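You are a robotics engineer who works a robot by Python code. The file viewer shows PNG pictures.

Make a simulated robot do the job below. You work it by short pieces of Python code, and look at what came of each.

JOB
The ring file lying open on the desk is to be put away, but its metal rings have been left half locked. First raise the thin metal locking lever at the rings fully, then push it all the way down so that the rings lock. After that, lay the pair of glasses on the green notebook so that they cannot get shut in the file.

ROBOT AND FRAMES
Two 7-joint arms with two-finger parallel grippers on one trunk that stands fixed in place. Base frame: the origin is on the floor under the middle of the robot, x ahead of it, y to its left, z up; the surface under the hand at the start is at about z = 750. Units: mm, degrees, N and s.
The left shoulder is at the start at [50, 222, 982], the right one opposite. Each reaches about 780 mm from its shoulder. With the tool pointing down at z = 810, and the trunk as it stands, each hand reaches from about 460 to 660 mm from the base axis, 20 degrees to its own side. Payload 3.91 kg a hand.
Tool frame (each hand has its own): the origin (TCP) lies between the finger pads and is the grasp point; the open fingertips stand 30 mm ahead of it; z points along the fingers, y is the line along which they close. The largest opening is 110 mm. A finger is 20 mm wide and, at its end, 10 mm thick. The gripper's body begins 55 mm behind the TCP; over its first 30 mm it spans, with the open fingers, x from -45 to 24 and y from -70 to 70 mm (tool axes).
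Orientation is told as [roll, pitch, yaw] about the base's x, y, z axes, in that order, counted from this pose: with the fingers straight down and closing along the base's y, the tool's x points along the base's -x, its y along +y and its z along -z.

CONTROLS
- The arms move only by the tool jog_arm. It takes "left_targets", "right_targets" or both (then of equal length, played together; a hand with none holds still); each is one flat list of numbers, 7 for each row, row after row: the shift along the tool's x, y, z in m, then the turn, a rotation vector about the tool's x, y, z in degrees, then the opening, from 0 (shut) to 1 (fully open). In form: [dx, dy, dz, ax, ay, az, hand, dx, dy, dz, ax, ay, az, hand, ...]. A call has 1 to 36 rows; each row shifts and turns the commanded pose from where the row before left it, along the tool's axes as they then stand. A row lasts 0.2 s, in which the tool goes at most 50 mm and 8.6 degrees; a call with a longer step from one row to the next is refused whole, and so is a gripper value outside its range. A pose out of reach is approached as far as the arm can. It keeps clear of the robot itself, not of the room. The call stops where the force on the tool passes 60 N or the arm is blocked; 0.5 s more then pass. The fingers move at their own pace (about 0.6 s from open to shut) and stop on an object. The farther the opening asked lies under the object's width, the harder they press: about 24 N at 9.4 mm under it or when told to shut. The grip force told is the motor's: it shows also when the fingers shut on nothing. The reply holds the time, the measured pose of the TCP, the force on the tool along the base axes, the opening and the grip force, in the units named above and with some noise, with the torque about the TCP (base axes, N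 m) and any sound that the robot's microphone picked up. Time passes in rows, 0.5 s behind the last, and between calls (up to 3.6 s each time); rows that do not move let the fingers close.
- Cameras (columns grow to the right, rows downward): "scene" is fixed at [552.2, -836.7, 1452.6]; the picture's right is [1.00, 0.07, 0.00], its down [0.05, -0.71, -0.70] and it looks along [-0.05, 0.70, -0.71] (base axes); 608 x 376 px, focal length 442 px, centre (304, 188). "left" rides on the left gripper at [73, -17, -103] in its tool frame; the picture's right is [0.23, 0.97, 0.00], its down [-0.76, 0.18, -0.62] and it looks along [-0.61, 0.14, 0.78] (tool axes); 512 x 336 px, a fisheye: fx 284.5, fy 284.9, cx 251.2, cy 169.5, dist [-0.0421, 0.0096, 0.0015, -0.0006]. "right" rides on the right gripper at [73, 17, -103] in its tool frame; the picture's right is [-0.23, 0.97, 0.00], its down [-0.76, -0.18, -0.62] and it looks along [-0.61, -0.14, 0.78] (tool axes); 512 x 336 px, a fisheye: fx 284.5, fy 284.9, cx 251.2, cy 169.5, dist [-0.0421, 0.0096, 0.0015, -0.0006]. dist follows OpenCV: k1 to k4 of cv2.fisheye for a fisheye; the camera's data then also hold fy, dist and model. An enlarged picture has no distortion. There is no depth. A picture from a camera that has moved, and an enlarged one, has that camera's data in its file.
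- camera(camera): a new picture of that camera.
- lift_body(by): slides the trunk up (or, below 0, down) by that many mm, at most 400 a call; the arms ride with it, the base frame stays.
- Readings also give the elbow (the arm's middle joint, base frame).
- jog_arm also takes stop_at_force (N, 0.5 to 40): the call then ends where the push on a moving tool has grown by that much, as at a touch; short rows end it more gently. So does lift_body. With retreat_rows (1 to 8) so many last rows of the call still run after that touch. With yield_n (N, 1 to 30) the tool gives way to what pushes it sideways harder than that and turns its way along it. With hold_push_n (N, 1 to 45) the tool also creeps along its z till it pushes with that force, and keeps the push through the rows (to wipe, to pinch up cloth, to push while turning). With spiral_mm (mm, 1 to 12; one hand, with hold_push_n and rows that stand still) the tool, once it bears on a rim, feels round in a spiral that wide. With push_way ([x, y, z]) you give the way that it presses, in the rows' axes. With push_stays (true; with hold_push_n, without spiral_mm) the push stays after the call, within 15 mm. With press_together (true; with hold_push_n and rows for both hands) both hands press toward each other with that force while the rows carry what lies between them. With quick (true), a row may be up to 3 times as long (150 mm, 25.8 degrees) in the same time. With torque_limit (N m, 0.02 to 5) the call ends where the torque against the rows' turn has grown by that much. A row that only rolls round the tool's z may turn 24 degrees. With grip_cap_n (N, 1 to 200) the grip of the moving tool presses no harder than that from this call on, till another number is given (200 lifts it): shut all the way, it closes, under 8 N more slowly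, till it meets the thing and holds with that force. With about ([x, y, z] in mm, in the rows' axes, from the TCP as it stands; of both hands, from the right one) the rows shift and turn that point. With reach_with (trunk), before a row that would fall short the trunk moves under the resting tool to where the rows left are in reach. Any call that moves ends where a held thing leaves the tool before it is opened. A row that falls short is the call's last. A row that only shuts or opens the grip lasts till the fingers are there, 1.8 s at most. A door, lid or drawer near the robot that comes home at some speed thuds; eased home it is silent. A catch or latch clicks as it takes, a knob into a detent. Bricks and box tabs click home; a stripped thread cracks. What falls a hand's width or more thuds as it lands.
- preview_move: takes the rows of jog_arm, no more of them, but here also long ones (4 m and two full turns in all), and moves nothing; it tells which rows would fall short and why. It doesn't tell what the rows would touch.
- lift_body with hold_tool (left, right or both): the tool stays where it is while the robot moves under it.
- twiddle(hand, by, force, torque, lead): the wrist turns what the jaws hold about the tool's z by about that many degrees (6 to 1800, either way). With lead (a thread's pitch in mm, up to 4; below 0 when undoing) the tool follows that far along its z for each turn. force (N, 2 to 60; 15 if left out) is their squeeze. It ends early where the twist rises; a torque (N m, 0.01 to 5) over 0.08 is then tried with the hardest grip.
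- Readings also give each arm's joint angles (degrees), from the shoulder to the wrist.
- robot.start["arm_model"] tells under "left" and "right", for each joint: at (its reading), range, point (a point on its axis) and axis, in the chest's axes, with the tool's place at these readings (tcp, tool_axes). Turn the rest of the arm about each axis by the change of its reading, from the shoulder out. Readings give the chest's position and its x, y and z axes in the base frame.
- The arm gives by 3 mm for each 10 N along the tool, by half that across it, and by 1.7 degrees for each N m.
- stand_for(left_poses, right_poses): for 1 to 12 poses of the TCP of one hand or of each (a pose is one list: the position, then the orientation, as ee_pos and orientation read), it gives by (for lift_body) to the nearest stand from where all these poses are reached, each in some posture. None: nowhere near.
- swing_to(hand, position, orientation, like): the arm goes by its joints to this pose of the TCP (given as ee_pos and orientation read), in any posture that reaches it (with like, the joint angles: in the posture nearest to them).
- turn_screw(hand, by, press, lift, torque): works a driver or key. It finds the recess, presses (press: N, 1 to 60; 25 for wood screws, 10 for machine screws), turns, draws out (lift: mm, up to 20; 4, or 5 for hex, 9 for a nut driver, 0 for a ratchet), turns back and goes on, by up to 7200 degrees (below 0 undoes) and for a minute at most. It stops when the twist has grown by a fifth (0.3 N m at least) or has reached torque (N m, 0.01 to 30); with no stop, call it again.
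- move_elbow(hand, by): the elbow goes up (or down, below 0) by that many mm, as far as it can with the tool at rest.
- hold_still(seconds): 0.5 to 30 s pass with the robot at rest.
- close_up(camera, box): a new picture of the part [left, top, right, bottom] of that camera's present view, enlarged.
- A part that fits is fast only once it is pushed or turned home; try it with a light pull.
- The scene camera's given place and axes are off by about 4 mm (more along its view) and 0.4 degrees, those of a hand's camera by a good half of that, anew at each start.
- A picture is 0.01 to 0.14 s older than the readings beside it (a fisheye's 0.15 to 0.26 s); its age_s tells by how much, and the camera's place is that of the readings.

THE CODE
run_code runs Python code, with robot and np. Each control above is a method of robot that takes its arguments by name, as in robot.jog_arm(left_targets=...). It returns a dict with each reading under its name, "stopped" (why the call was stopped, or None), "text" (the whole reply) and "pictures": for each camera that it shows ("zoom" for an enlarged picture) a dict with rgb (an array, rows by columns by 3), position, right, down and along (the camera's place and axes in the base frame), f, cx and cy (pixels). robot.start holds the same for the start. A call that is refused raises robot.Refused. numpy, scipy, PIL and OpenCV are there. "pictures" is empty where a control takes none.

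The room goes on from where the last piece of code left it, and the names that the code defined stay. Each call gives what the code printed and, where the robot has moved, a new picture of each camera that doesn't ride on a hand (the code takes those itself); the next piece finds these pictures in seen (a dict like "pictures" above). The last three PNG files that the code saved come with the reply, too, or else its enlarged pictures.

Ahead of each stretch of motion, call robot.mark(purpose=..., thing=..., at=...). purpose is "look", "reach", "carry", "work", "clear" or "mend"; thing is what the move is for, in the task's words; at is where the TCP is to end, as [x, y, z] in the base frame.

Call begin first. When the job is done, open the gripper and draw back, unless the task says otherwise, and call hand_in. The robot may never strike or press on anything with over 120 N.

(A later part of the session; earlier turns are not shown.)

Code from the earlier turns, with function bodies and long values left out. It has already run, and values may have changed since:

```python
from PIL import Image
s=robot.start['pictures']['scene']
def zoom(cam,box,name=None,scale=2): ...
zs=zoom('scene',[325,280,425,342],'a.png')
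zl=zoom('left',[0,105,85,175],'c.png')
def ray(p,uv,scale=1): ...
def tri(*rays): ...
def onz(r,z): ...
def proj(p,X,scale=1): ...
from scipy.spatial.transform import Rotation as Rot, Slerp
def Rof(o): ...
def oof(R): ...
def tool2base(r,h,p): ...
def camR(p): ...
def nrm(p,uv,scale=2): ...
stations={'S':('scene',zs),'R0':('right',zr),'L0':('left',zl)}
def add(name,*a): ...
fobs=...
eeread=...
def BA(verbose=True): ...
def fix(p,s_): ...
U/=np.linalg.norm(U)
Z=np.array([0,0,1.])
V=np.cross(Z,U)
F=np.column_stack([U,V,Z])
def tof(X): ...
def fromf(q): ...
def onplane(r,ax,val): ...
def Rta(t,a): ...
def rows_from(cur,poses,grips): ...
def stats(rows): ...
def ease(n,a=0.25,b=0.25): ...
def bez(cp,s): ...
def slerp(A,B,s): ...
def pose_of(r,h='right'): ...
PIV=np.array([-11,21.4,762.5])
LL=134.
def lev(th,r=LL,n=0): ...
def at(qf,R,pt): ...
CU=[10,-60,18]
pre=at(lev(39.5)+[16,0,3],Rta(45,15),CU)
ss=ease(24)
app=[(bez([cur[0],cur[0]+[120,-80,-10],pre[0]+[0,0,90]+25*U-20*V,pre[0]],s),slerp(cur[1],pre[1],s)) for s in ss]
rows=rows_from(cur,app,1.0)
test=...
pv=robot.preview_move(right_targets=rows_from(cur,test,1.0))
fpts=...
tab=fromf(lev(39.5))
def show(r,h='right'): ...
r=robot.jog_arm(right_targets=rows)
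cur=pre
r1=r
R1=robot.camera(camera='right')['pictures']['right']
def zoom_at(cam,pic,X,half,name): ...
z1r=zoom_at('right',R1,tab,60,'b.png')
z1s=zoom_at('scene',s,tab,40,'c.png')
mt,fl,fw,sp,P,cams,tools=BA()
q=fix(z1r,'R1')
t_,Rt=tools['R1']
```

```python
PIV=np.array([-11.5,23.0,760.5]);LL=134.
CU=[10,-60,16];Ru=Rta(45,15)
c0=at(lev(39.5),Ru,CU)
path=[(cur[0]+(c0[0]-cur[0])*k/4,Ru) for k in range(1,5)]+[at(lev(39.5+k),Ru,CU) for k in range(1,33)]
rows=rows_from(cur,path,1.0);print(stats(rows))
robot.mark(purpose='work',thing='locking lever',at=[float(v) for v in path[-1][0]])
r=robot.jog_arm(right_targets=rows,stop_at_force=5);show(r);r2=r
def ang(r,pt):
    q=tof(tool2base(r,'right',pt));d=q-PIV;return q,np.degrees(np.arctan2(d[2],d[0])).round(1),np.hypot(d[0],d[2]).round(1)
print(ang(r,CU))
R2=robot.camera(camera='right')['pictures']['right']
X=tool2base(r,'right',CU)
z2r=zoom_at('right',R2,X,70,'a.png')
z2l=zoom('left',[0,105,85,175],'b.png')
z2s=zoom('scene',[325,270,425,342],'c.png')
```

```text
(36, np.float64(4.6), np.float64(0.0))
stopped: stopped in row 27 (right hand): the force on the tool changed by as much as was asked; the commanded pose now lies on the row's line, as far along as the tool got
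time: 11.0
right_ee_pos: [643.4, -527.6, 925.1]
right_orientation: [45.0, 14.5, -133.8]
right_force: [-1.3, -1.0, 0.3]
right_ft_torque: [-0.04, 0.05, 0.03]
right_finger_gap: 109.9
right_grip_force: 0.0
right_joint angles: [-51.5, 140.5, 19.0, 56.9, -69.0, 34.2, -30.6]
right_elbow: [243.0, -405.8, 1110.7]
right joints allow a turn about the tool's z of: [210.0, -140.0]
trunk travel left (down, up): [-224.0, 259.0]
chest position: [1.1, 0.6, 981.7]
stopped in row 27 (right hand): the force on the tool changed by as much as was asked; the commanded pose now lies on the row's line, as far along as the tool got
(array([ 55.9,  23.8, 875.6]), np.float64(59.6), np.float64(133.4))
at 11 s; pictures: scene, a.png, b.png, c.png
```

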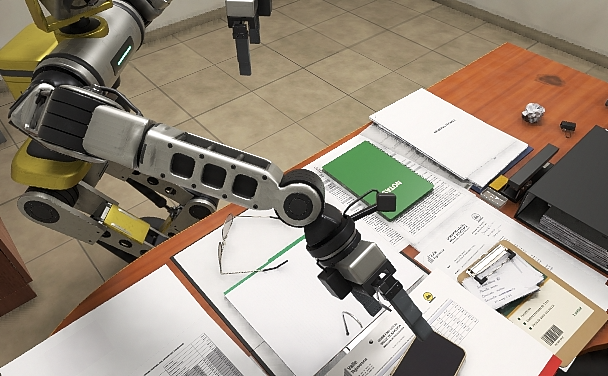

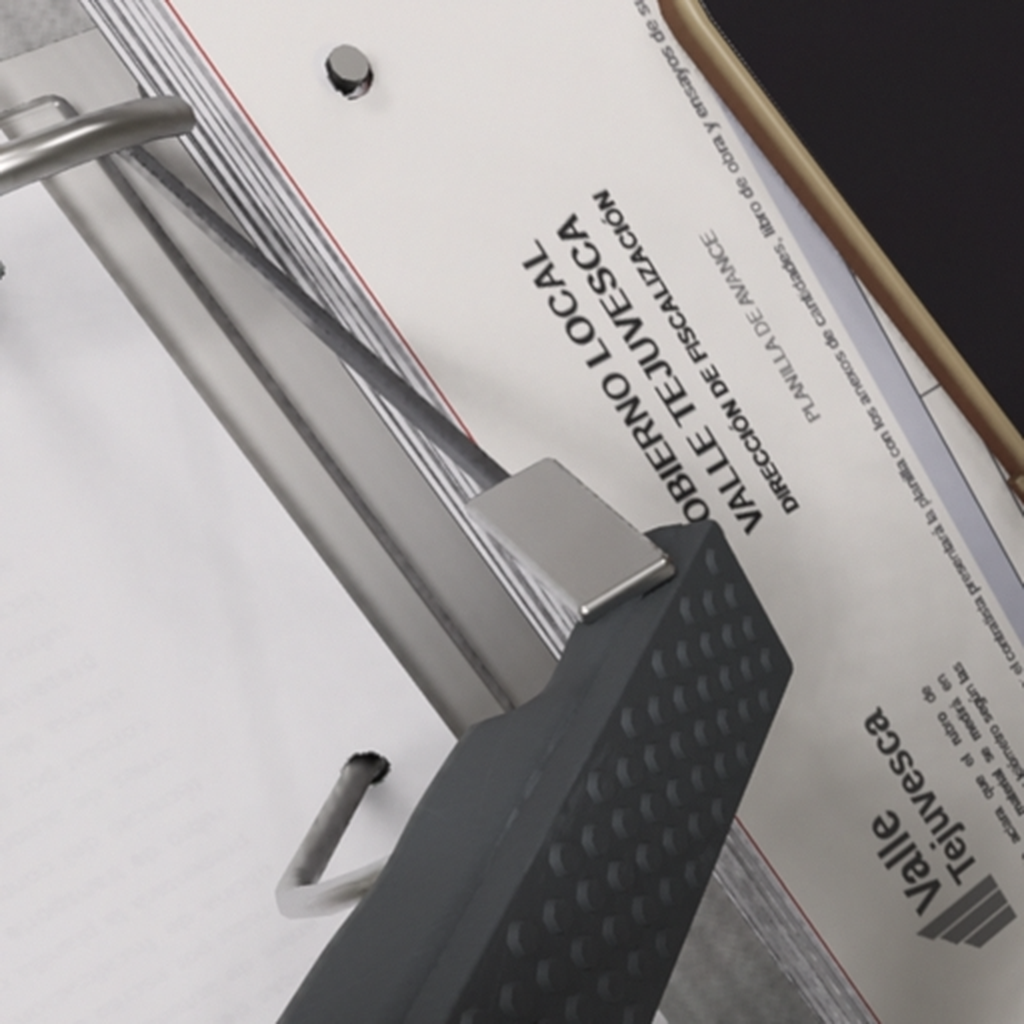

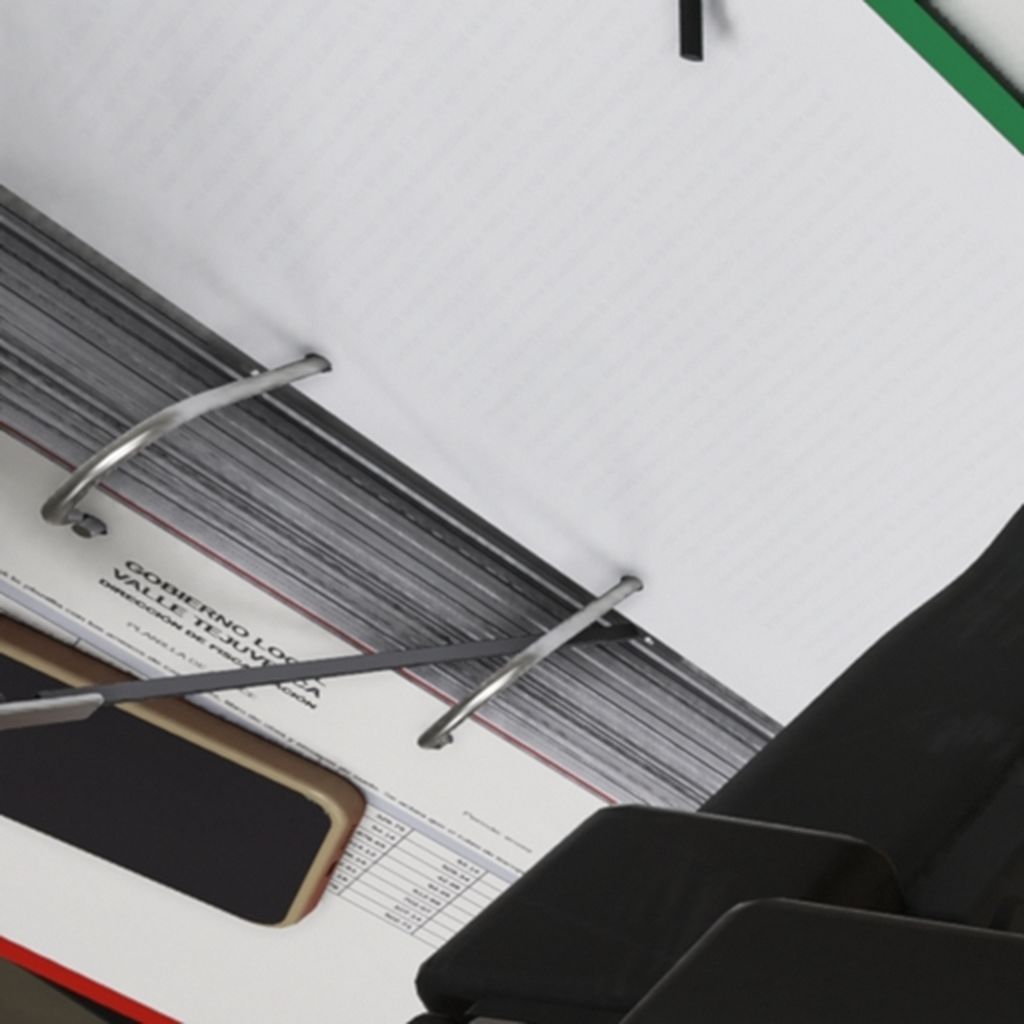

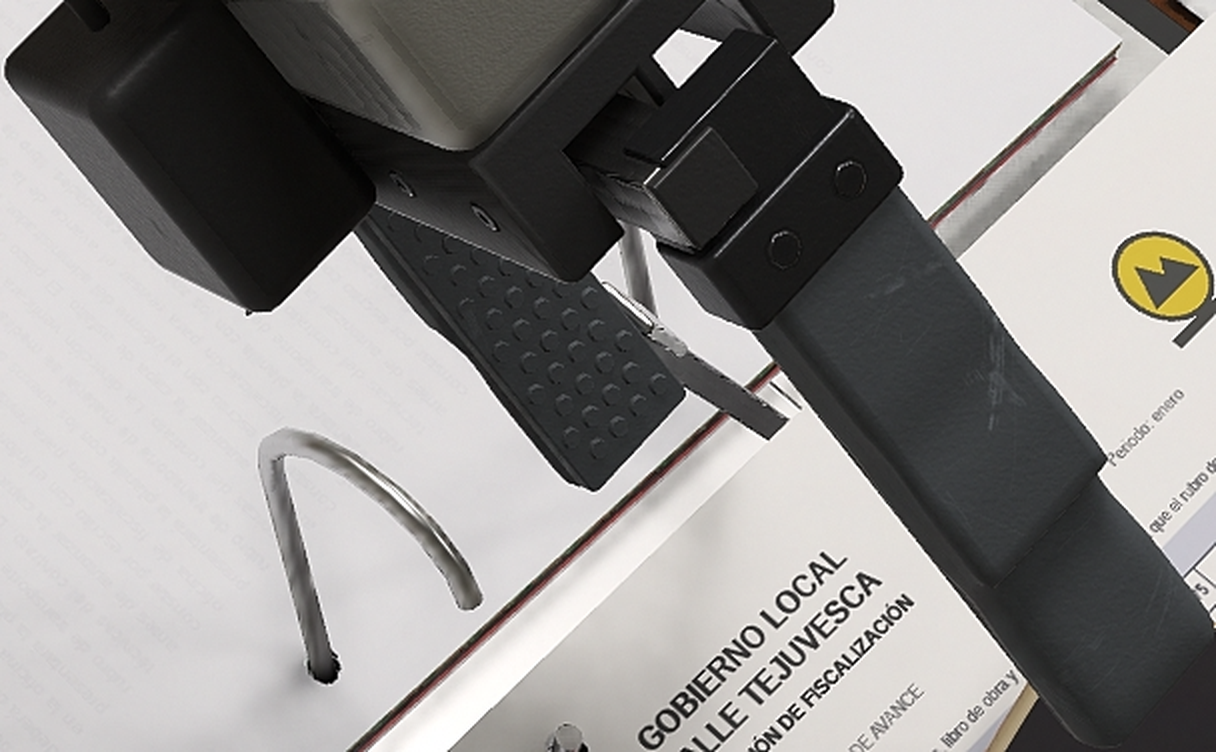

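```python
Sx_=fix(z2s,'S');Lx=fix(z2l,'L0');S_=fix(zs,'S');L_=fix(zl,'L0')
def lineang(p,uvs,ax,val):
    Q=np.array([tof(onplane(ray(p,uv,2),ax,val)) for uv in uvs]);d=Q[-1]-Q[0];return Q.tolist(),np.degrees(np.arctan2(d[2],d[1-ax])).round(1)
print('lever now',lineang(Lx,[(620,631),(105,692)],1,23.4));print('before',lineang(L_,[(560,620),(52,544)],1,23.4))
print('ring now',lineang(Sx_,[(322,667),(270,475)],0,78.5),lineang(Sx_,[(322,667),(469,602)],0,78.5));print('before',lineang(S_,[(286,665),(279,485)],0,78.5),lineang(S_,[(286,665),(519,675)],0,78.5))
cur=(pose_of(r2)[0],Ru)
th0=ang(r2,CU)[1]
off=cur[0]-at(lev(th0),Ru,CU)[0]
path=[(at(lev(th0+0.3*k),Ru,CU)[0]+off,Ru) for k in range(1,13)]
robot.mark(purpose='work',thing='locking lever',at=[float(v) for v in path[-1][0]])
r=robot.jog_arm(right_targets=rows_from(cur,path,1.0),stop_at_force=8);show(r);r3=r
print(ang(r,CU))
R3=robot.camera(camera='right')['pictures']['right']
z3r=zoom_at('right',R3,tool2base(r,'right',CU),70,'a.png')
z3l=zoom('left',[0,105,85,175],'b.png')
z3s=zoom('scene',[325,270,425,342],'c.png')
```

```text
lever now ([[-8.1, 23.4, 762.9], [44.7, 23.4, 854.4]], np.float64(60.0))
before ([[3.0, 23.4, 771.1], [74.9, 23.4, 830.1]], np.float64(39.4))
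ring now ([[78.5, -1.1, 765.2], [78.5, -16.4, 805.7]], np.float64(110.7)) ([[78.5, -1.1, 765.2], [78.5, 23.1, 821.9]], np.float64(66.9))
before ([[78.5, 0.9, 764.7], [78.5, -4.8, 807.0]], np.float64(97.7)) ([[78.5, 0.9, 764.7], [78.5, 36.4, 815.4]], np.float64(55.0))
stopped: stopped in row 9 (right hand): the force on the tool changed by as much as was asked; the commanded pose now lies on the row's line, as far along as the tool got
time: 13.4
right_ee_pos: [643.8, -527.4, 925.3]
right_orientation: [44.9, 14.3, -133.8]
right_force: [-1.2, -1.5, 0.0]
right_ft_torque: [-0.07, 0.09, 0.04]
right_finger_gap: 109.9
right_grip_force: 0.0
right_joint angles: [-51.4, 140.6, 19.0, 56.8, -68.9, 34.4, -30.8]
right_elbow: [243.0, -405.8, 1110.7]
right joints allow a turn about the tool's z of: [210.0, -140.0]
trunk travel left (down, up): [-224.0, 259.0]
chest position: [1.1, 0.5, 981.7]
stopped in row 9 (right hand): the force on the tool changed by as much as was asked; the commanded pose now lies on the row's line, as far along as the tool got
(array([ 55.7,  23.9, 875.7]), np.float64(59.7), np.float64(133.4))
at 13 s; pictures: scene, a.png, b.png, c.png
```

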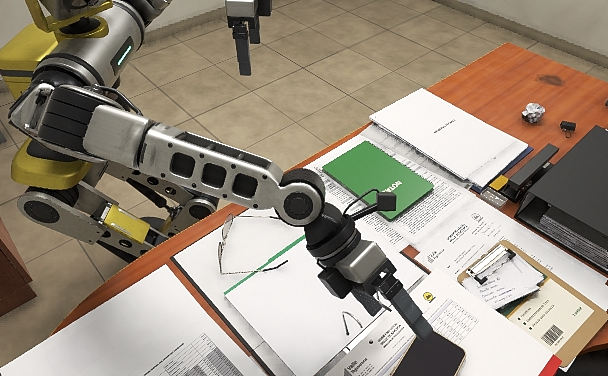

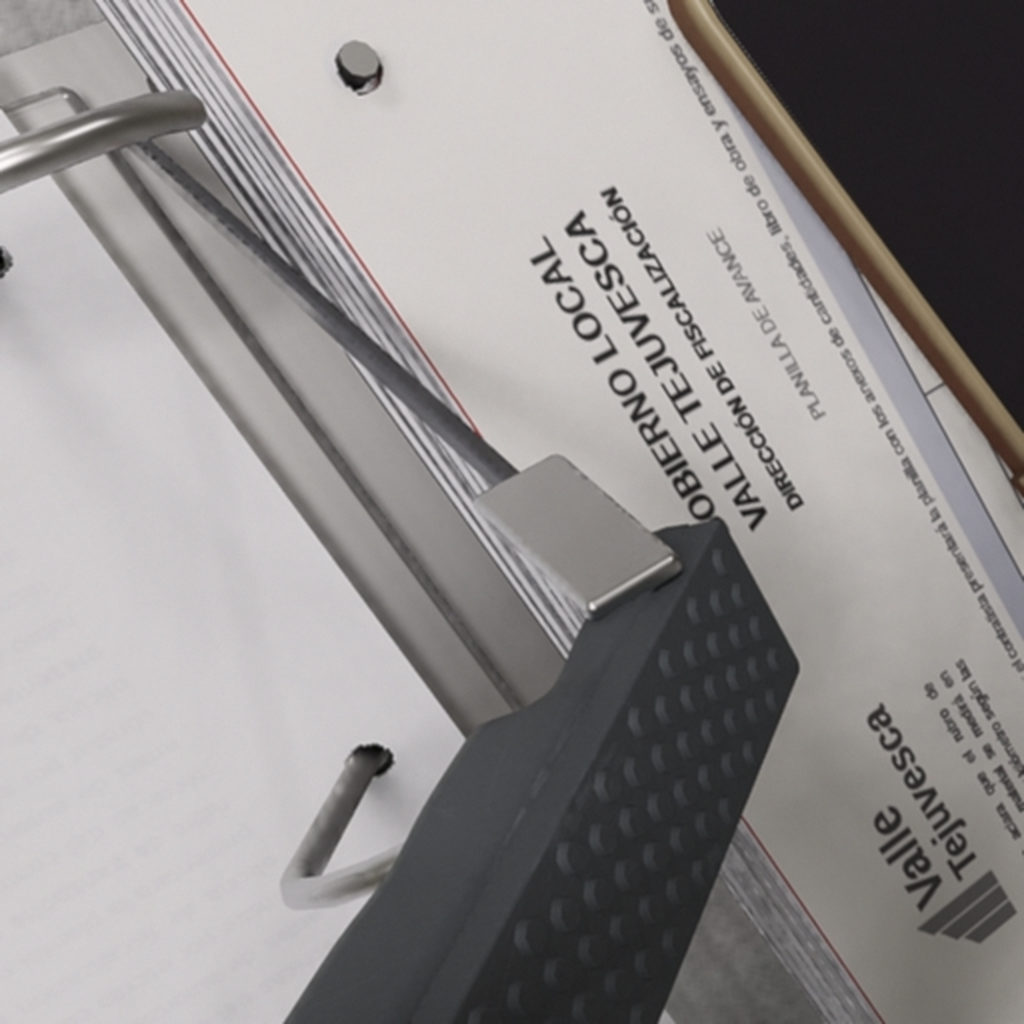

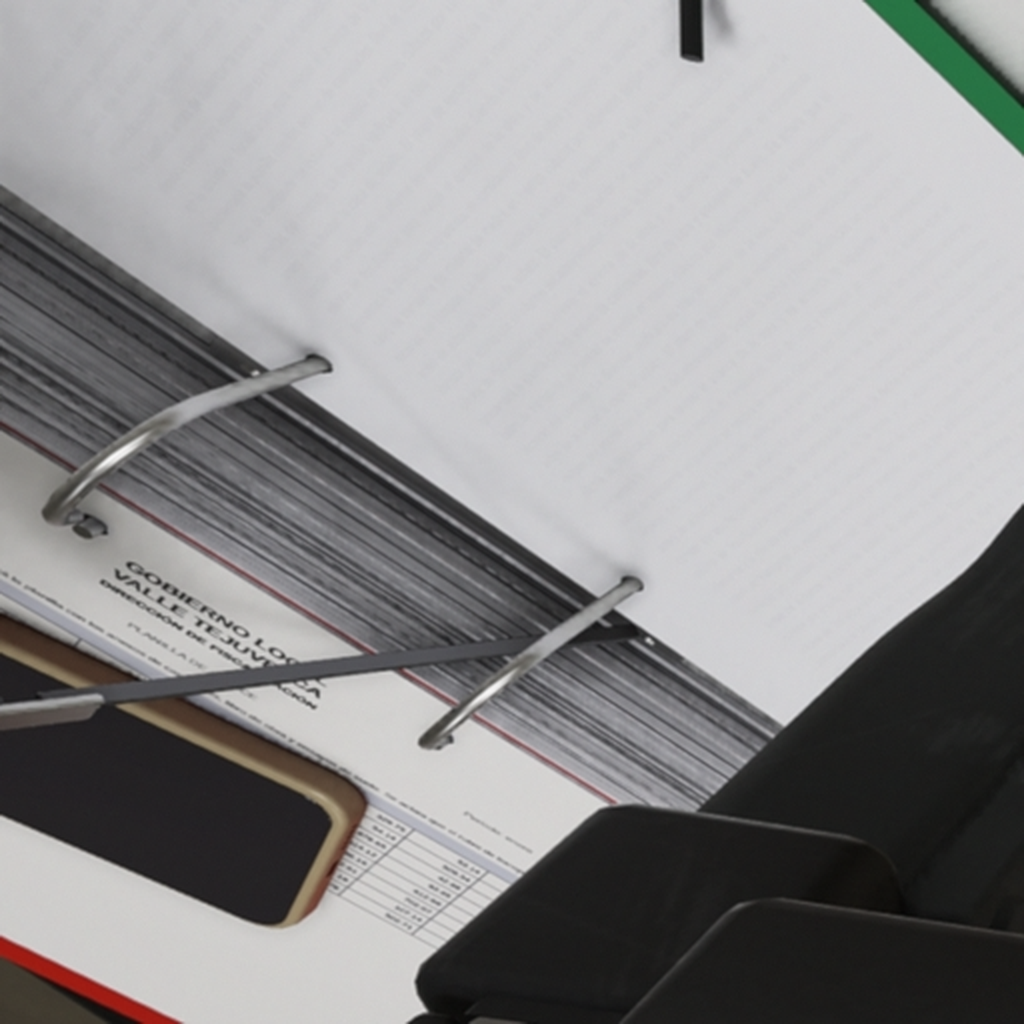

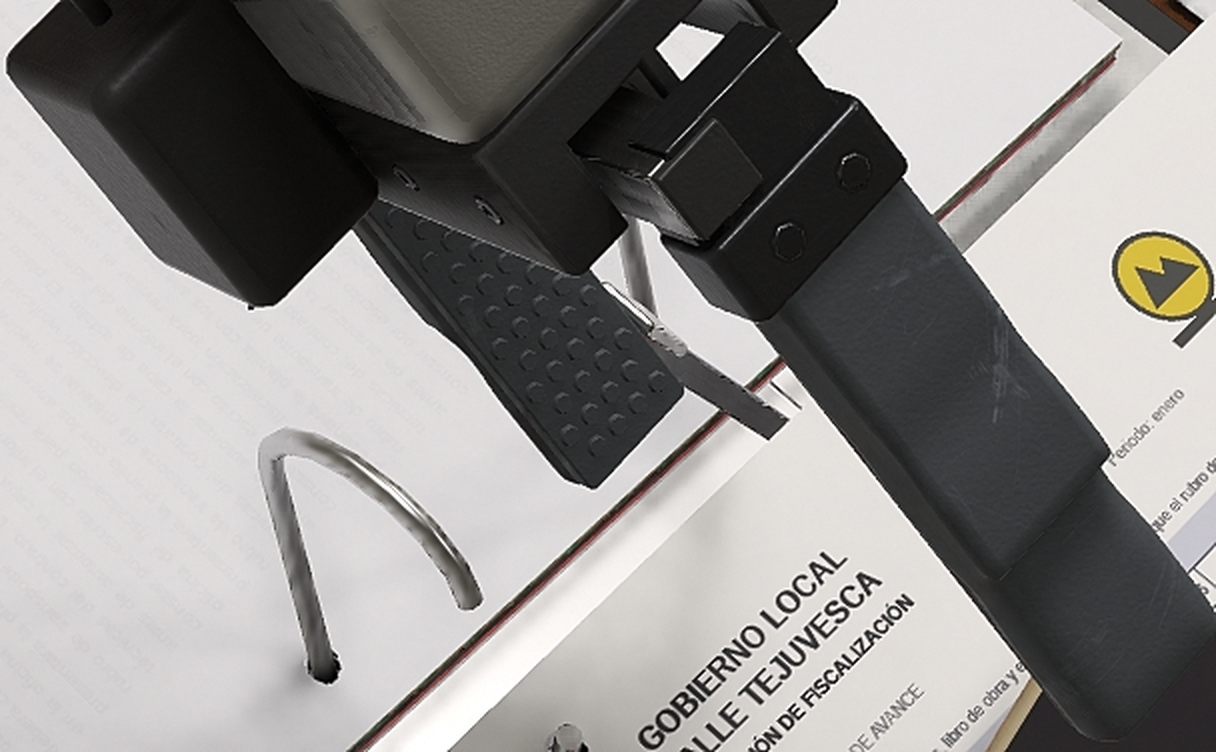

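```python
from scipy.interpolate import CubicSpline, PchipInterpolator
CP=[0,-63.3,25.8]
cur=(pose_of(r3)[0],Ru)
q0=tof(cur[0]+Ru@np.array(CP));print(q0)
way=np.array([q0,q0+[3,0,11],[q0[0]-1,23,888],[50,22.5,892],[35,22.3,885],[33,22.3,875],[35,22.3,870.5]])
dd=np.r_[0,np.cumsum(np.linalg.norm(np.diff(way,axis=0),axis=1))];cs=CubicSpline(dd/dd[-1],way)
ss=ease(11,.2,.2)
path=[at(cs(s_),Rta(45,15*(1-s_)),CP) for s_ in ss]
print([cs(s_).round(0).tolist() for s_ in ss])
rows=rows_from(cur,path,1.0);print(stats(rows));pv=robot.preview_move(right_targets=rows)['text'];print(pv)
assert 'every row' in pv
robot.mark(purpose='reach',thing='locking lever',at=[float(v) for v in path[-1][0]])
r=robot.jog_arm(right_targets=rows);show(r);r4=r;cur=path[-1];print(cur[0],oof(cur[1]),ang(r,CP))
R4=robot.camera(camera='right')['pictures']['right']
z4r=zoom_at('right',R4,tool2base(r,'right',CU),70,'a.png')
z4l=zoom('left',[0,105,85,175],'b.png')
z4s=zoom('scene',[325,270,425,342],'c.png')
```

```text
[ 62.2  28.6 864.4]
[[63.0, 29.0, 866.0], [65.0, 30.0, 871.0], [65.0, 27.0, 879.0], [63.0, 24.0, 886.0], [57.0, 22.0, 891.0], [49.0, 23.0, 892.0], [41.0, 22.0, 890.0], [35.0, 22.0, 885.0], [33.0, 22.0, 877.0], [34.0, 22.0, 872.0], [35.0, 22.0, 870.0]]
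(11, np.float64(10.1), np.float64(1.7))
every row is in reach
stopped: None
time: 15.8
right_ee_pos: [669.0, -491.7, 933.6]
right_orientation: [45.3, 0.0, -133.9]
right_force: [-1.3, 0.3, 0.1]
right_ft_torque: [-0.01, 0.0, -0.03]
right_finger_gap: 109.9
right_grip_force: 0.2
right_joint angles: [-62.4, 146.9, 37.7, 44.8, -85.0, 53.2, -33.3]
right_elbow: [282.8, -370.0, 1087.2]
right joints allow a turn about the tool's z of: [200.0, -140.0]
trunk travel left (down, up): [-224.0, 259.0]
chest position: [1.1, 0.6, 981.8]
[ 669.4652088  -491.64403024  933.5032142 ] [  45.            0.         -133.95373495] (array([ 35.4,  22.3, 870.5]), np.float64(66.9), np.float64(119.6))
at 16 s; pictures: scene, a.png, b.png, c.png
```

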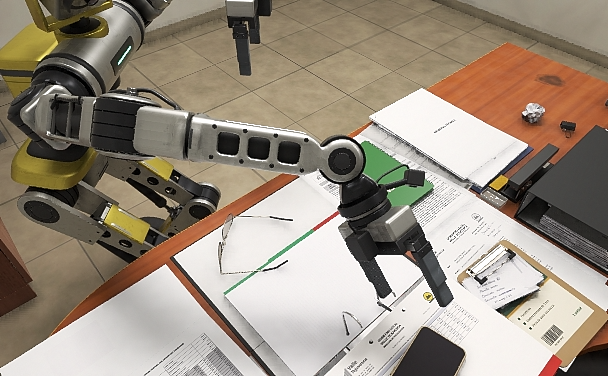

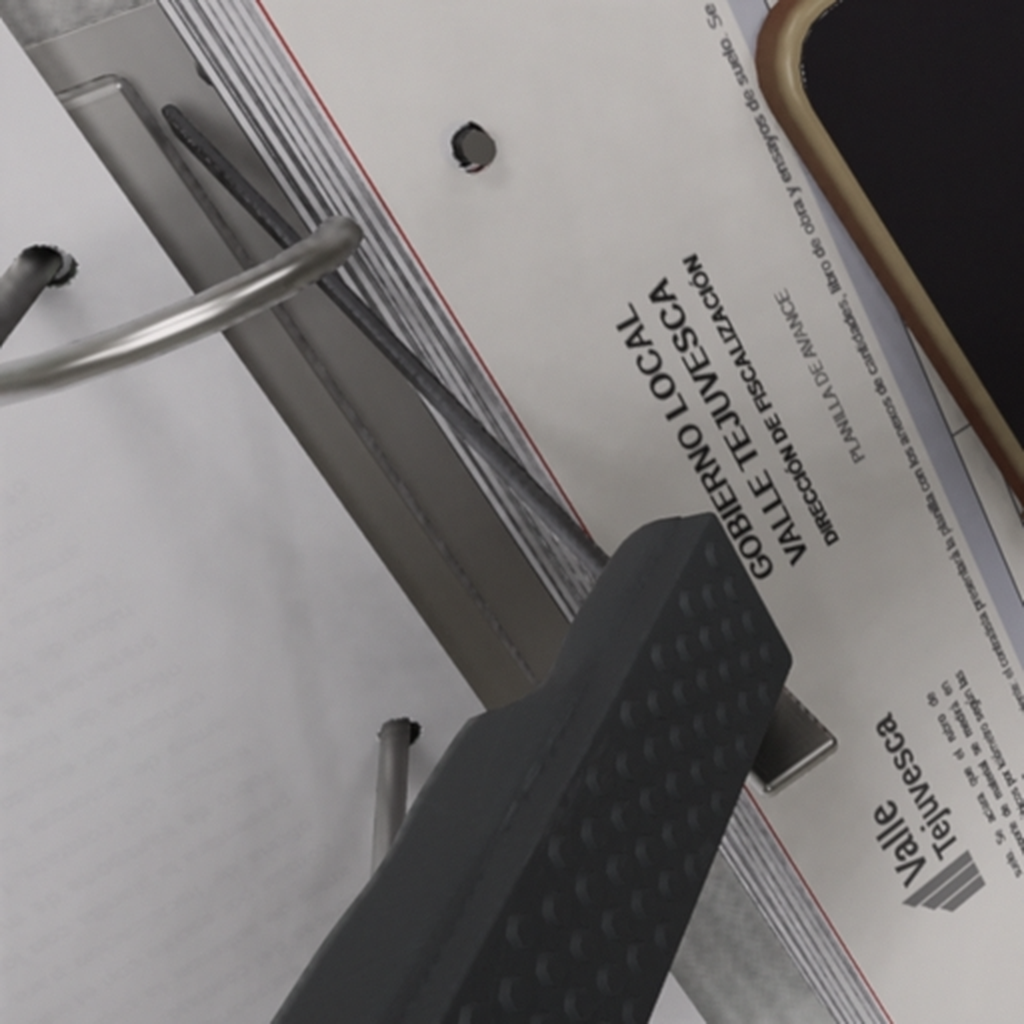

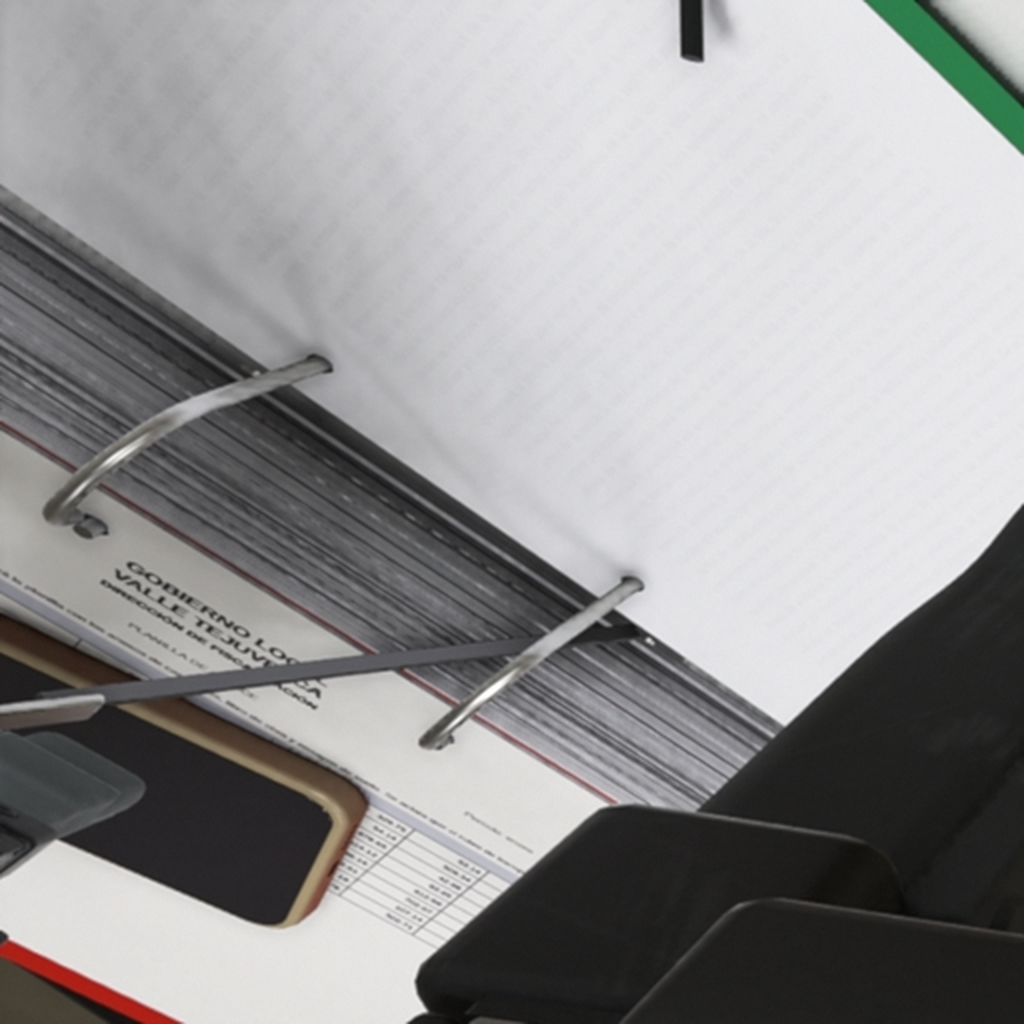

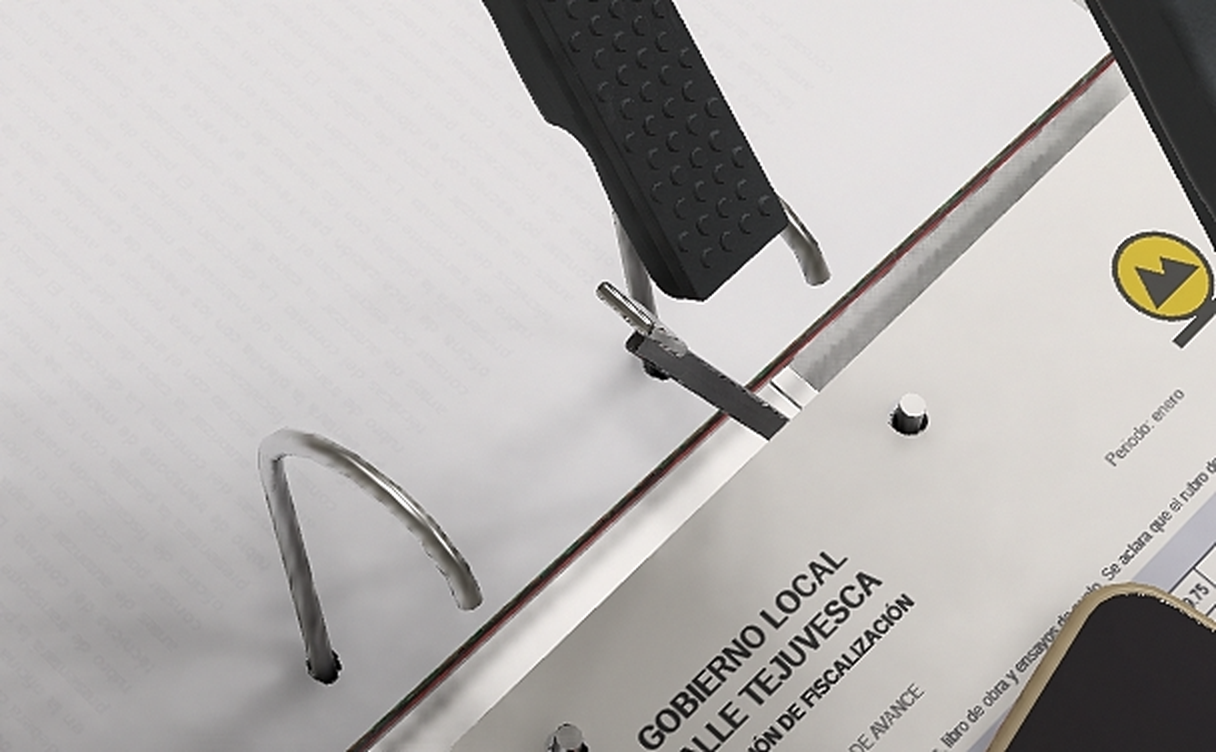

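```python
Rd=Rta(45,0)
kn={60:lev(60,126,1.5)-[9.7,0,0],52:lev(52,129,1.5)-[9.7,0,0],45:lev(45,133,1.5)-[9.7,0,0],38:lev(38)+[-4,0,1.5],32:lev(32)+[-2.5,0,1.5],26:lev(26)+[-2,0,1.5],18:lev(18)+[-2,0,1.5],10:lev(10)+[-2,0,1.5],0:lev(0)+[-2,0,1.5],-6:lev(-6)+[-2,0,1.5]}
ths=sorted(kn);dsp=CubicSpline(ths,[kn[k] for k in ths])
def dn(th,v=22.3):
    q=dsp(th).copy();q[1]=v;return at(q,Rd,CP)
TH=list(np.arange(60,33,-2.))+list(np.arange(33,11,-1.))
path=[dn(t) for t in TH];rows=rows_from(cur,path,1.0);print(stats(rows));pv=robot.preview_move(right_targets=rows)['text'];print(pv)
assert 'every row' in pv
robot.mark(purpose='work',thing='locking lever',at=[float(v) for v in path[-1][0]])
r=robot.jog_arm(right_targets=rows,stop_at_force=12);show(r);r5=r;print(ang(r,CP))
R5=robot.camera(camera='right')['pictures']['right']
z5r=zoom_at('right',R5,tool2base(r,'right',CU),70,'a.png')
z5l=zoom('left',[0,95,85,175],'b.png')
z5s=zoom('scene',[305,275,425,365],'c.png')
```

```text
(36, np.float64(6.3), np.float64(0.0))
every row is in reach
stopped: None
time: 23.6
right_ee_pos: [611.8, -551.4, 852.8]
right_orientation: [45.2, 0.0, -133.9]
right_force: [-0.3, -0.1, -0.5]
right_ft_torque: [-0.03, 0.0, 0.04]
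right_finger_gap: 109.9
right_grip_force: 0.0
right_joint angles: [-59.5, 133.3, 29.8, 62.6, -97.4, 42.6, -21.7]
right_elbow: [242.3, -432.6, 1074.4]
right joints allow a turn about the tool's z of: [190.0, -150.0]
trunk travel left (down, up): [-224.0, 259.0]
chest position: [1.1, 0.6, 981.6]
(array([118.1,  22.5, 789.7]), np.float64(12.7), np.float64(132.8))
at 24 s; pictures: scene, a.png, b.png, c.png
```

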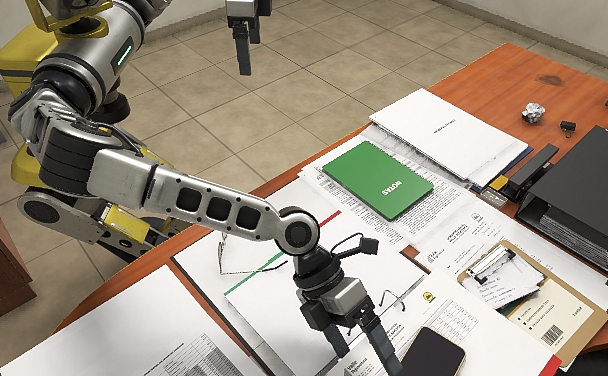

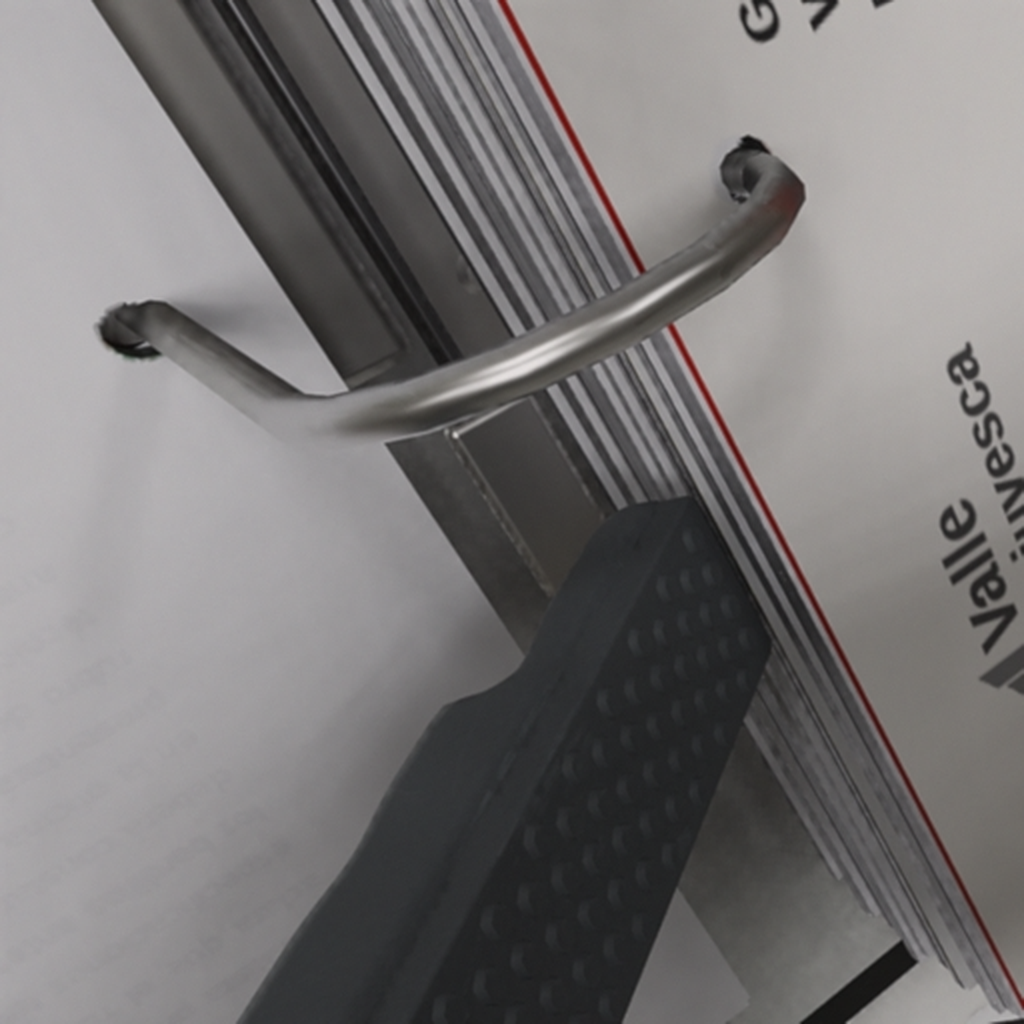

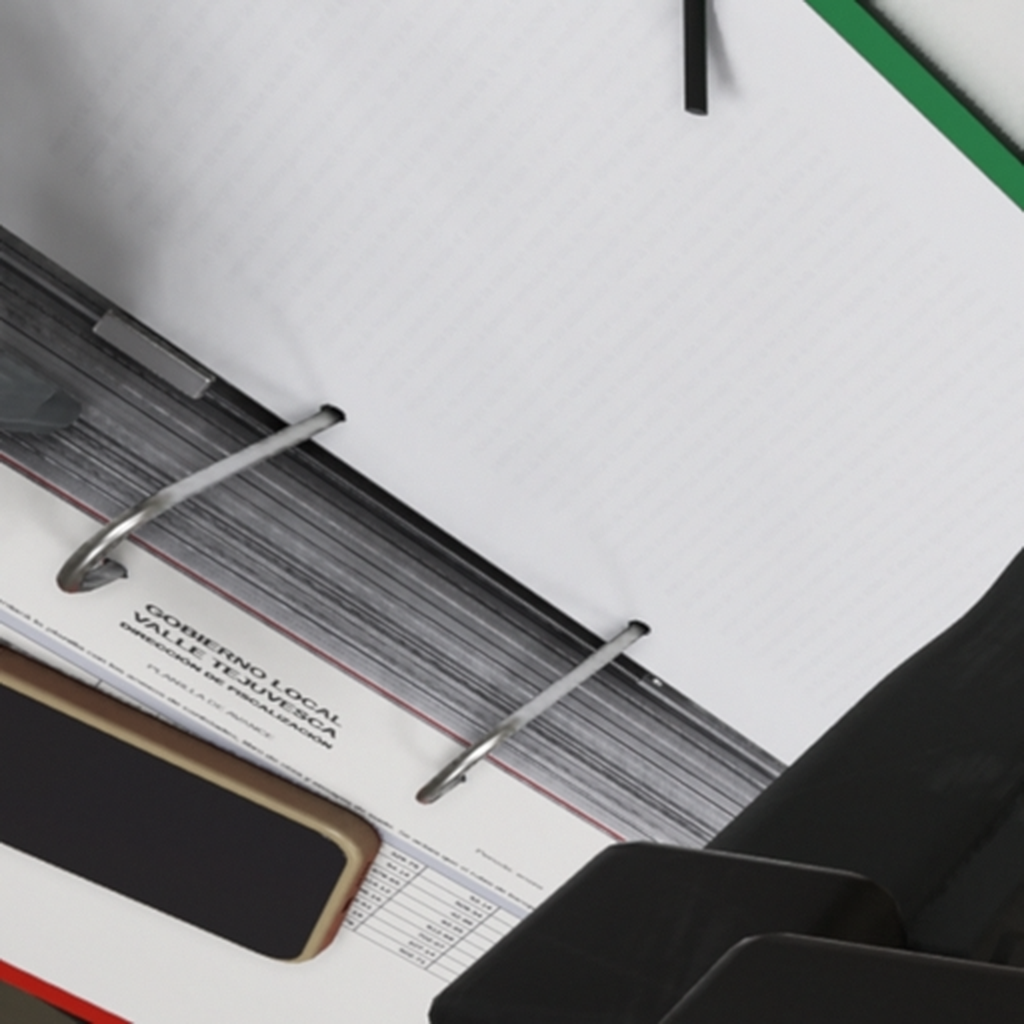

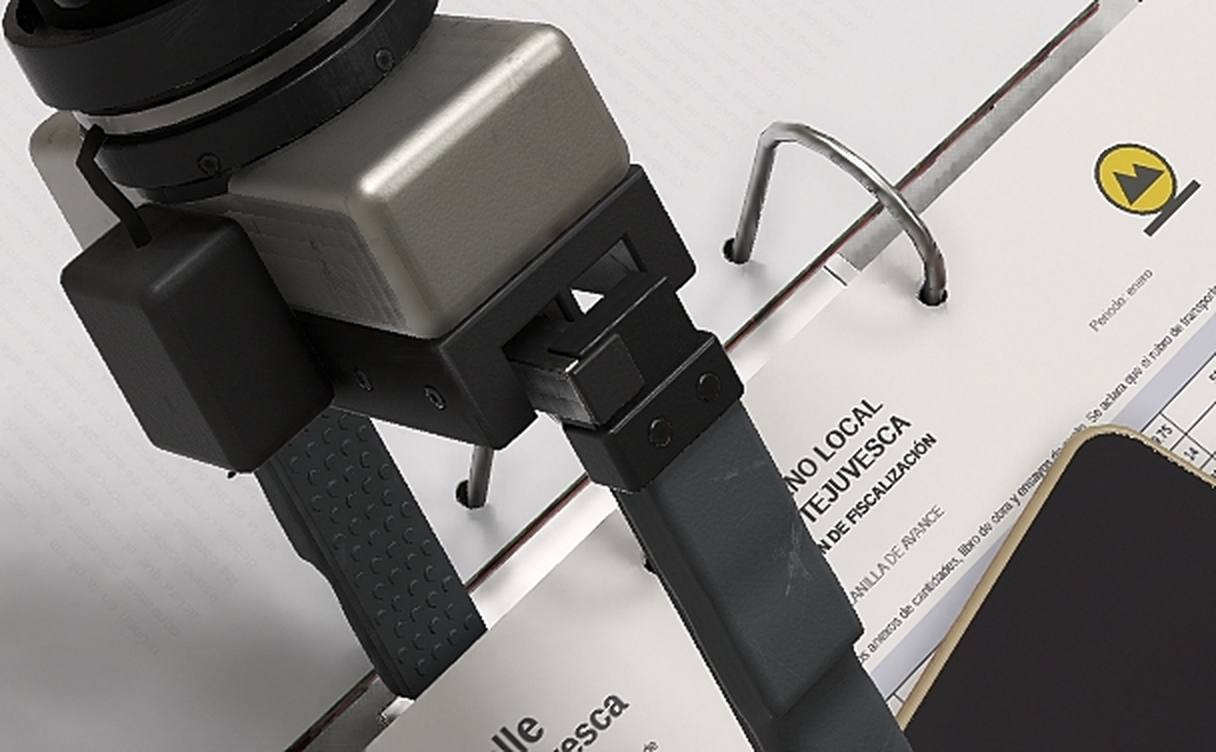

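```python
Lx=fix(z5l,'L0')
for uv,v in [((108,311),18.8),((93,328),28.1),((214,378),18.8),((198,396),28.1)]:
    q=tof(onplane(ray(Lx,uv,2),1,v));d=q-PIV;print(q,np.degrees(np.arctan2(d[2],d[0])).round(1),np.hypot(d[0],d[2]).round(1))
def fixh(p,c='right'):
    q=dict(p);R=camR(p);q['position']=np.array(p['position'])+R@mt[c][:3]+np.array([0,2.,0]);q['right'],q['down'],q['along']=(R@Rot.from_rotvec(np.radians(mt[c][3:])).as_matrix()).T;return q
q5=fixh(z5r);X=tri(ray(q5,(448,433),2),ray(Lx,(214,378),2));print(tof(X[0]),X[1])
print(z5r['position'],tool2base(r5,'right',[73,17,-103]),z4r['position'],tool2base(r4,'right',[73,17,-103]))
print('wall',[tof(onplane(ray(q5,uv,2),2,806.3)) for uv in [(505,2),(640,270),(1020,1005)]])
print('left',[tof(onplane(ray(q5,uv,2),2,766.3)) for uv in [(93,0),(385,443),(524,655)]])
print(r5['text'])
```

```text
[123.   18.8 764.9] 1.9 134.6
[123.4  28.1 764.4] 1.7 135.0
[100.8  18.8 763.5] 1.5 112.3
[100.8  28.1 763.6] 1.6 112.3
[ 99.9  16.2 765.5] [0.3, 0.3]
[ 618.9 -454.9  936.9] [ 618.38761359 -456.42806035  937.44002615] [ 675.7 -397.3 1018.8] [ 675.4812375  -396.62569235 1018.13324545]
wall [array([ 58.9,  28.7, 806.3]), array([ 80.9,  28.7, 806.3]), array([179. ,  29.9, 806.3])]
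left [array([ 53.3,  10.1, 766.3]), array([ 97.3,  10.2, 766.3]), array([125.1,  10.2, 766.3])]
time: 23.6
left_ee_pos: [398.4, -64.9, 1053.6]
left_orientation: [-0.1, 0.0, 0.0]
left_force: [1.6, -0.1, -1.1]
left_ft_torque: [-0.02, -0.03, 0.01]
left_finger_gap: 109.9
left_grip_force: 0.0
left_joint angles: [122.3, -3.3, -82.3, 62.0, -62.9, 108.8, -107.7]
left_elbow: [297.2, 186.0, 1141.0]
right_ee_pos: [611.8, -551.4, 852.8]
right_orientation: [45.2, 0.0, -133.9]
right_force: [-0.3, -0.1, -0.5]
right_ft_torque: [-0.03, 0.0, 0.04]
right_finger_gap: 109.9
right_grip_force: 0.0
right_joint angles: [-59.5, 133.3, 29.8, 62.6, -97.4, 42.6, -21.7]
right_elbow: [242.3, -432.6, 1074.4]
right joints allow a turn about the tool's z of: [190.0, -150.0]
trunk travel left (down, up): [-224.0, 259.0]
chest position: [1.1, 0.6, 981.6]
chest axes: [[1.0, 0.0, -0.0001], [0.0, 1.0, 0.0001], [0.0001, -0.0001, 1.0]]
at 24 s; pictures: none, as the robot has not moved
```

```python
cur=path[-1]
q0=dsp(12.);zsq=[786,781.5,777,773,770.5]+list(np.arange(769,757,-1.))
path=[at([q0[0],max(21.6,22.3-0.25*(i+1)),z_],Rd,CP) for i,z_ in enumerate(zsq)]
rows=rows_from(cur,path,1.0);print(stats(rows))
robot.mark(purpose='work',thing='locking lever',at=[float(v) for v in at([q0[0],21.6,764],Rd,CP)[0]])
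r=robot.jog_arm(right_targets=rows,stop_at_force=8);show(r);r6=r;print(ang(r,CP))
R6=robot.camera(camera='right')['pictures']['right']
z6r=zoom_at('right',R6,tool2base(r,'right',CU),60,'a.png')
z6l=zoom('left',[0,95,85,175],'b.png')
z6s=zoom('scene',[305,275,425,365],'c.png')
```

```text
(17, np.float64(4.5), np.float64(0.0))
stopped: stopped in row 15 (right hand): the force on the tool changed by as much as was asked; the commanded pose now lies on the row's line, as far along as the tool got
time: 27.0
right_ee_pos: [611.5, -551.3, 831.2]
right_orientation: [45.4, -0.1, -133.9]
right_force: [0.5, -0.7, 3.8]
right_ft_torque: [0.0, 0.09, 0.0]
right_finger_gap: 109.4
right_grip_force: 0.0
right_joint angles: [-61.8, 133.7, 28.7, 62.8, -99.0, 40.1, -18.5]
right_elbow: [245.2, -430.7, 1063.9]
right joints allow a turn about the tool's z of: [190.0, -150.0]
trunk travel left (down, up): [-224.0, 259.0]
chest position: [0.9, 0.7, 981.6]
stopped in row 15 (right hand): the force on the tool changed by as much as was asked; the commanded pose now lies on the row's line, as far along as the tool got
(array([118.3,  22.4, 768. ]), np.float64(3.3), np.float64(130.0))
at 27 s; pictures: scene, a.png, b.png, c.png
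```

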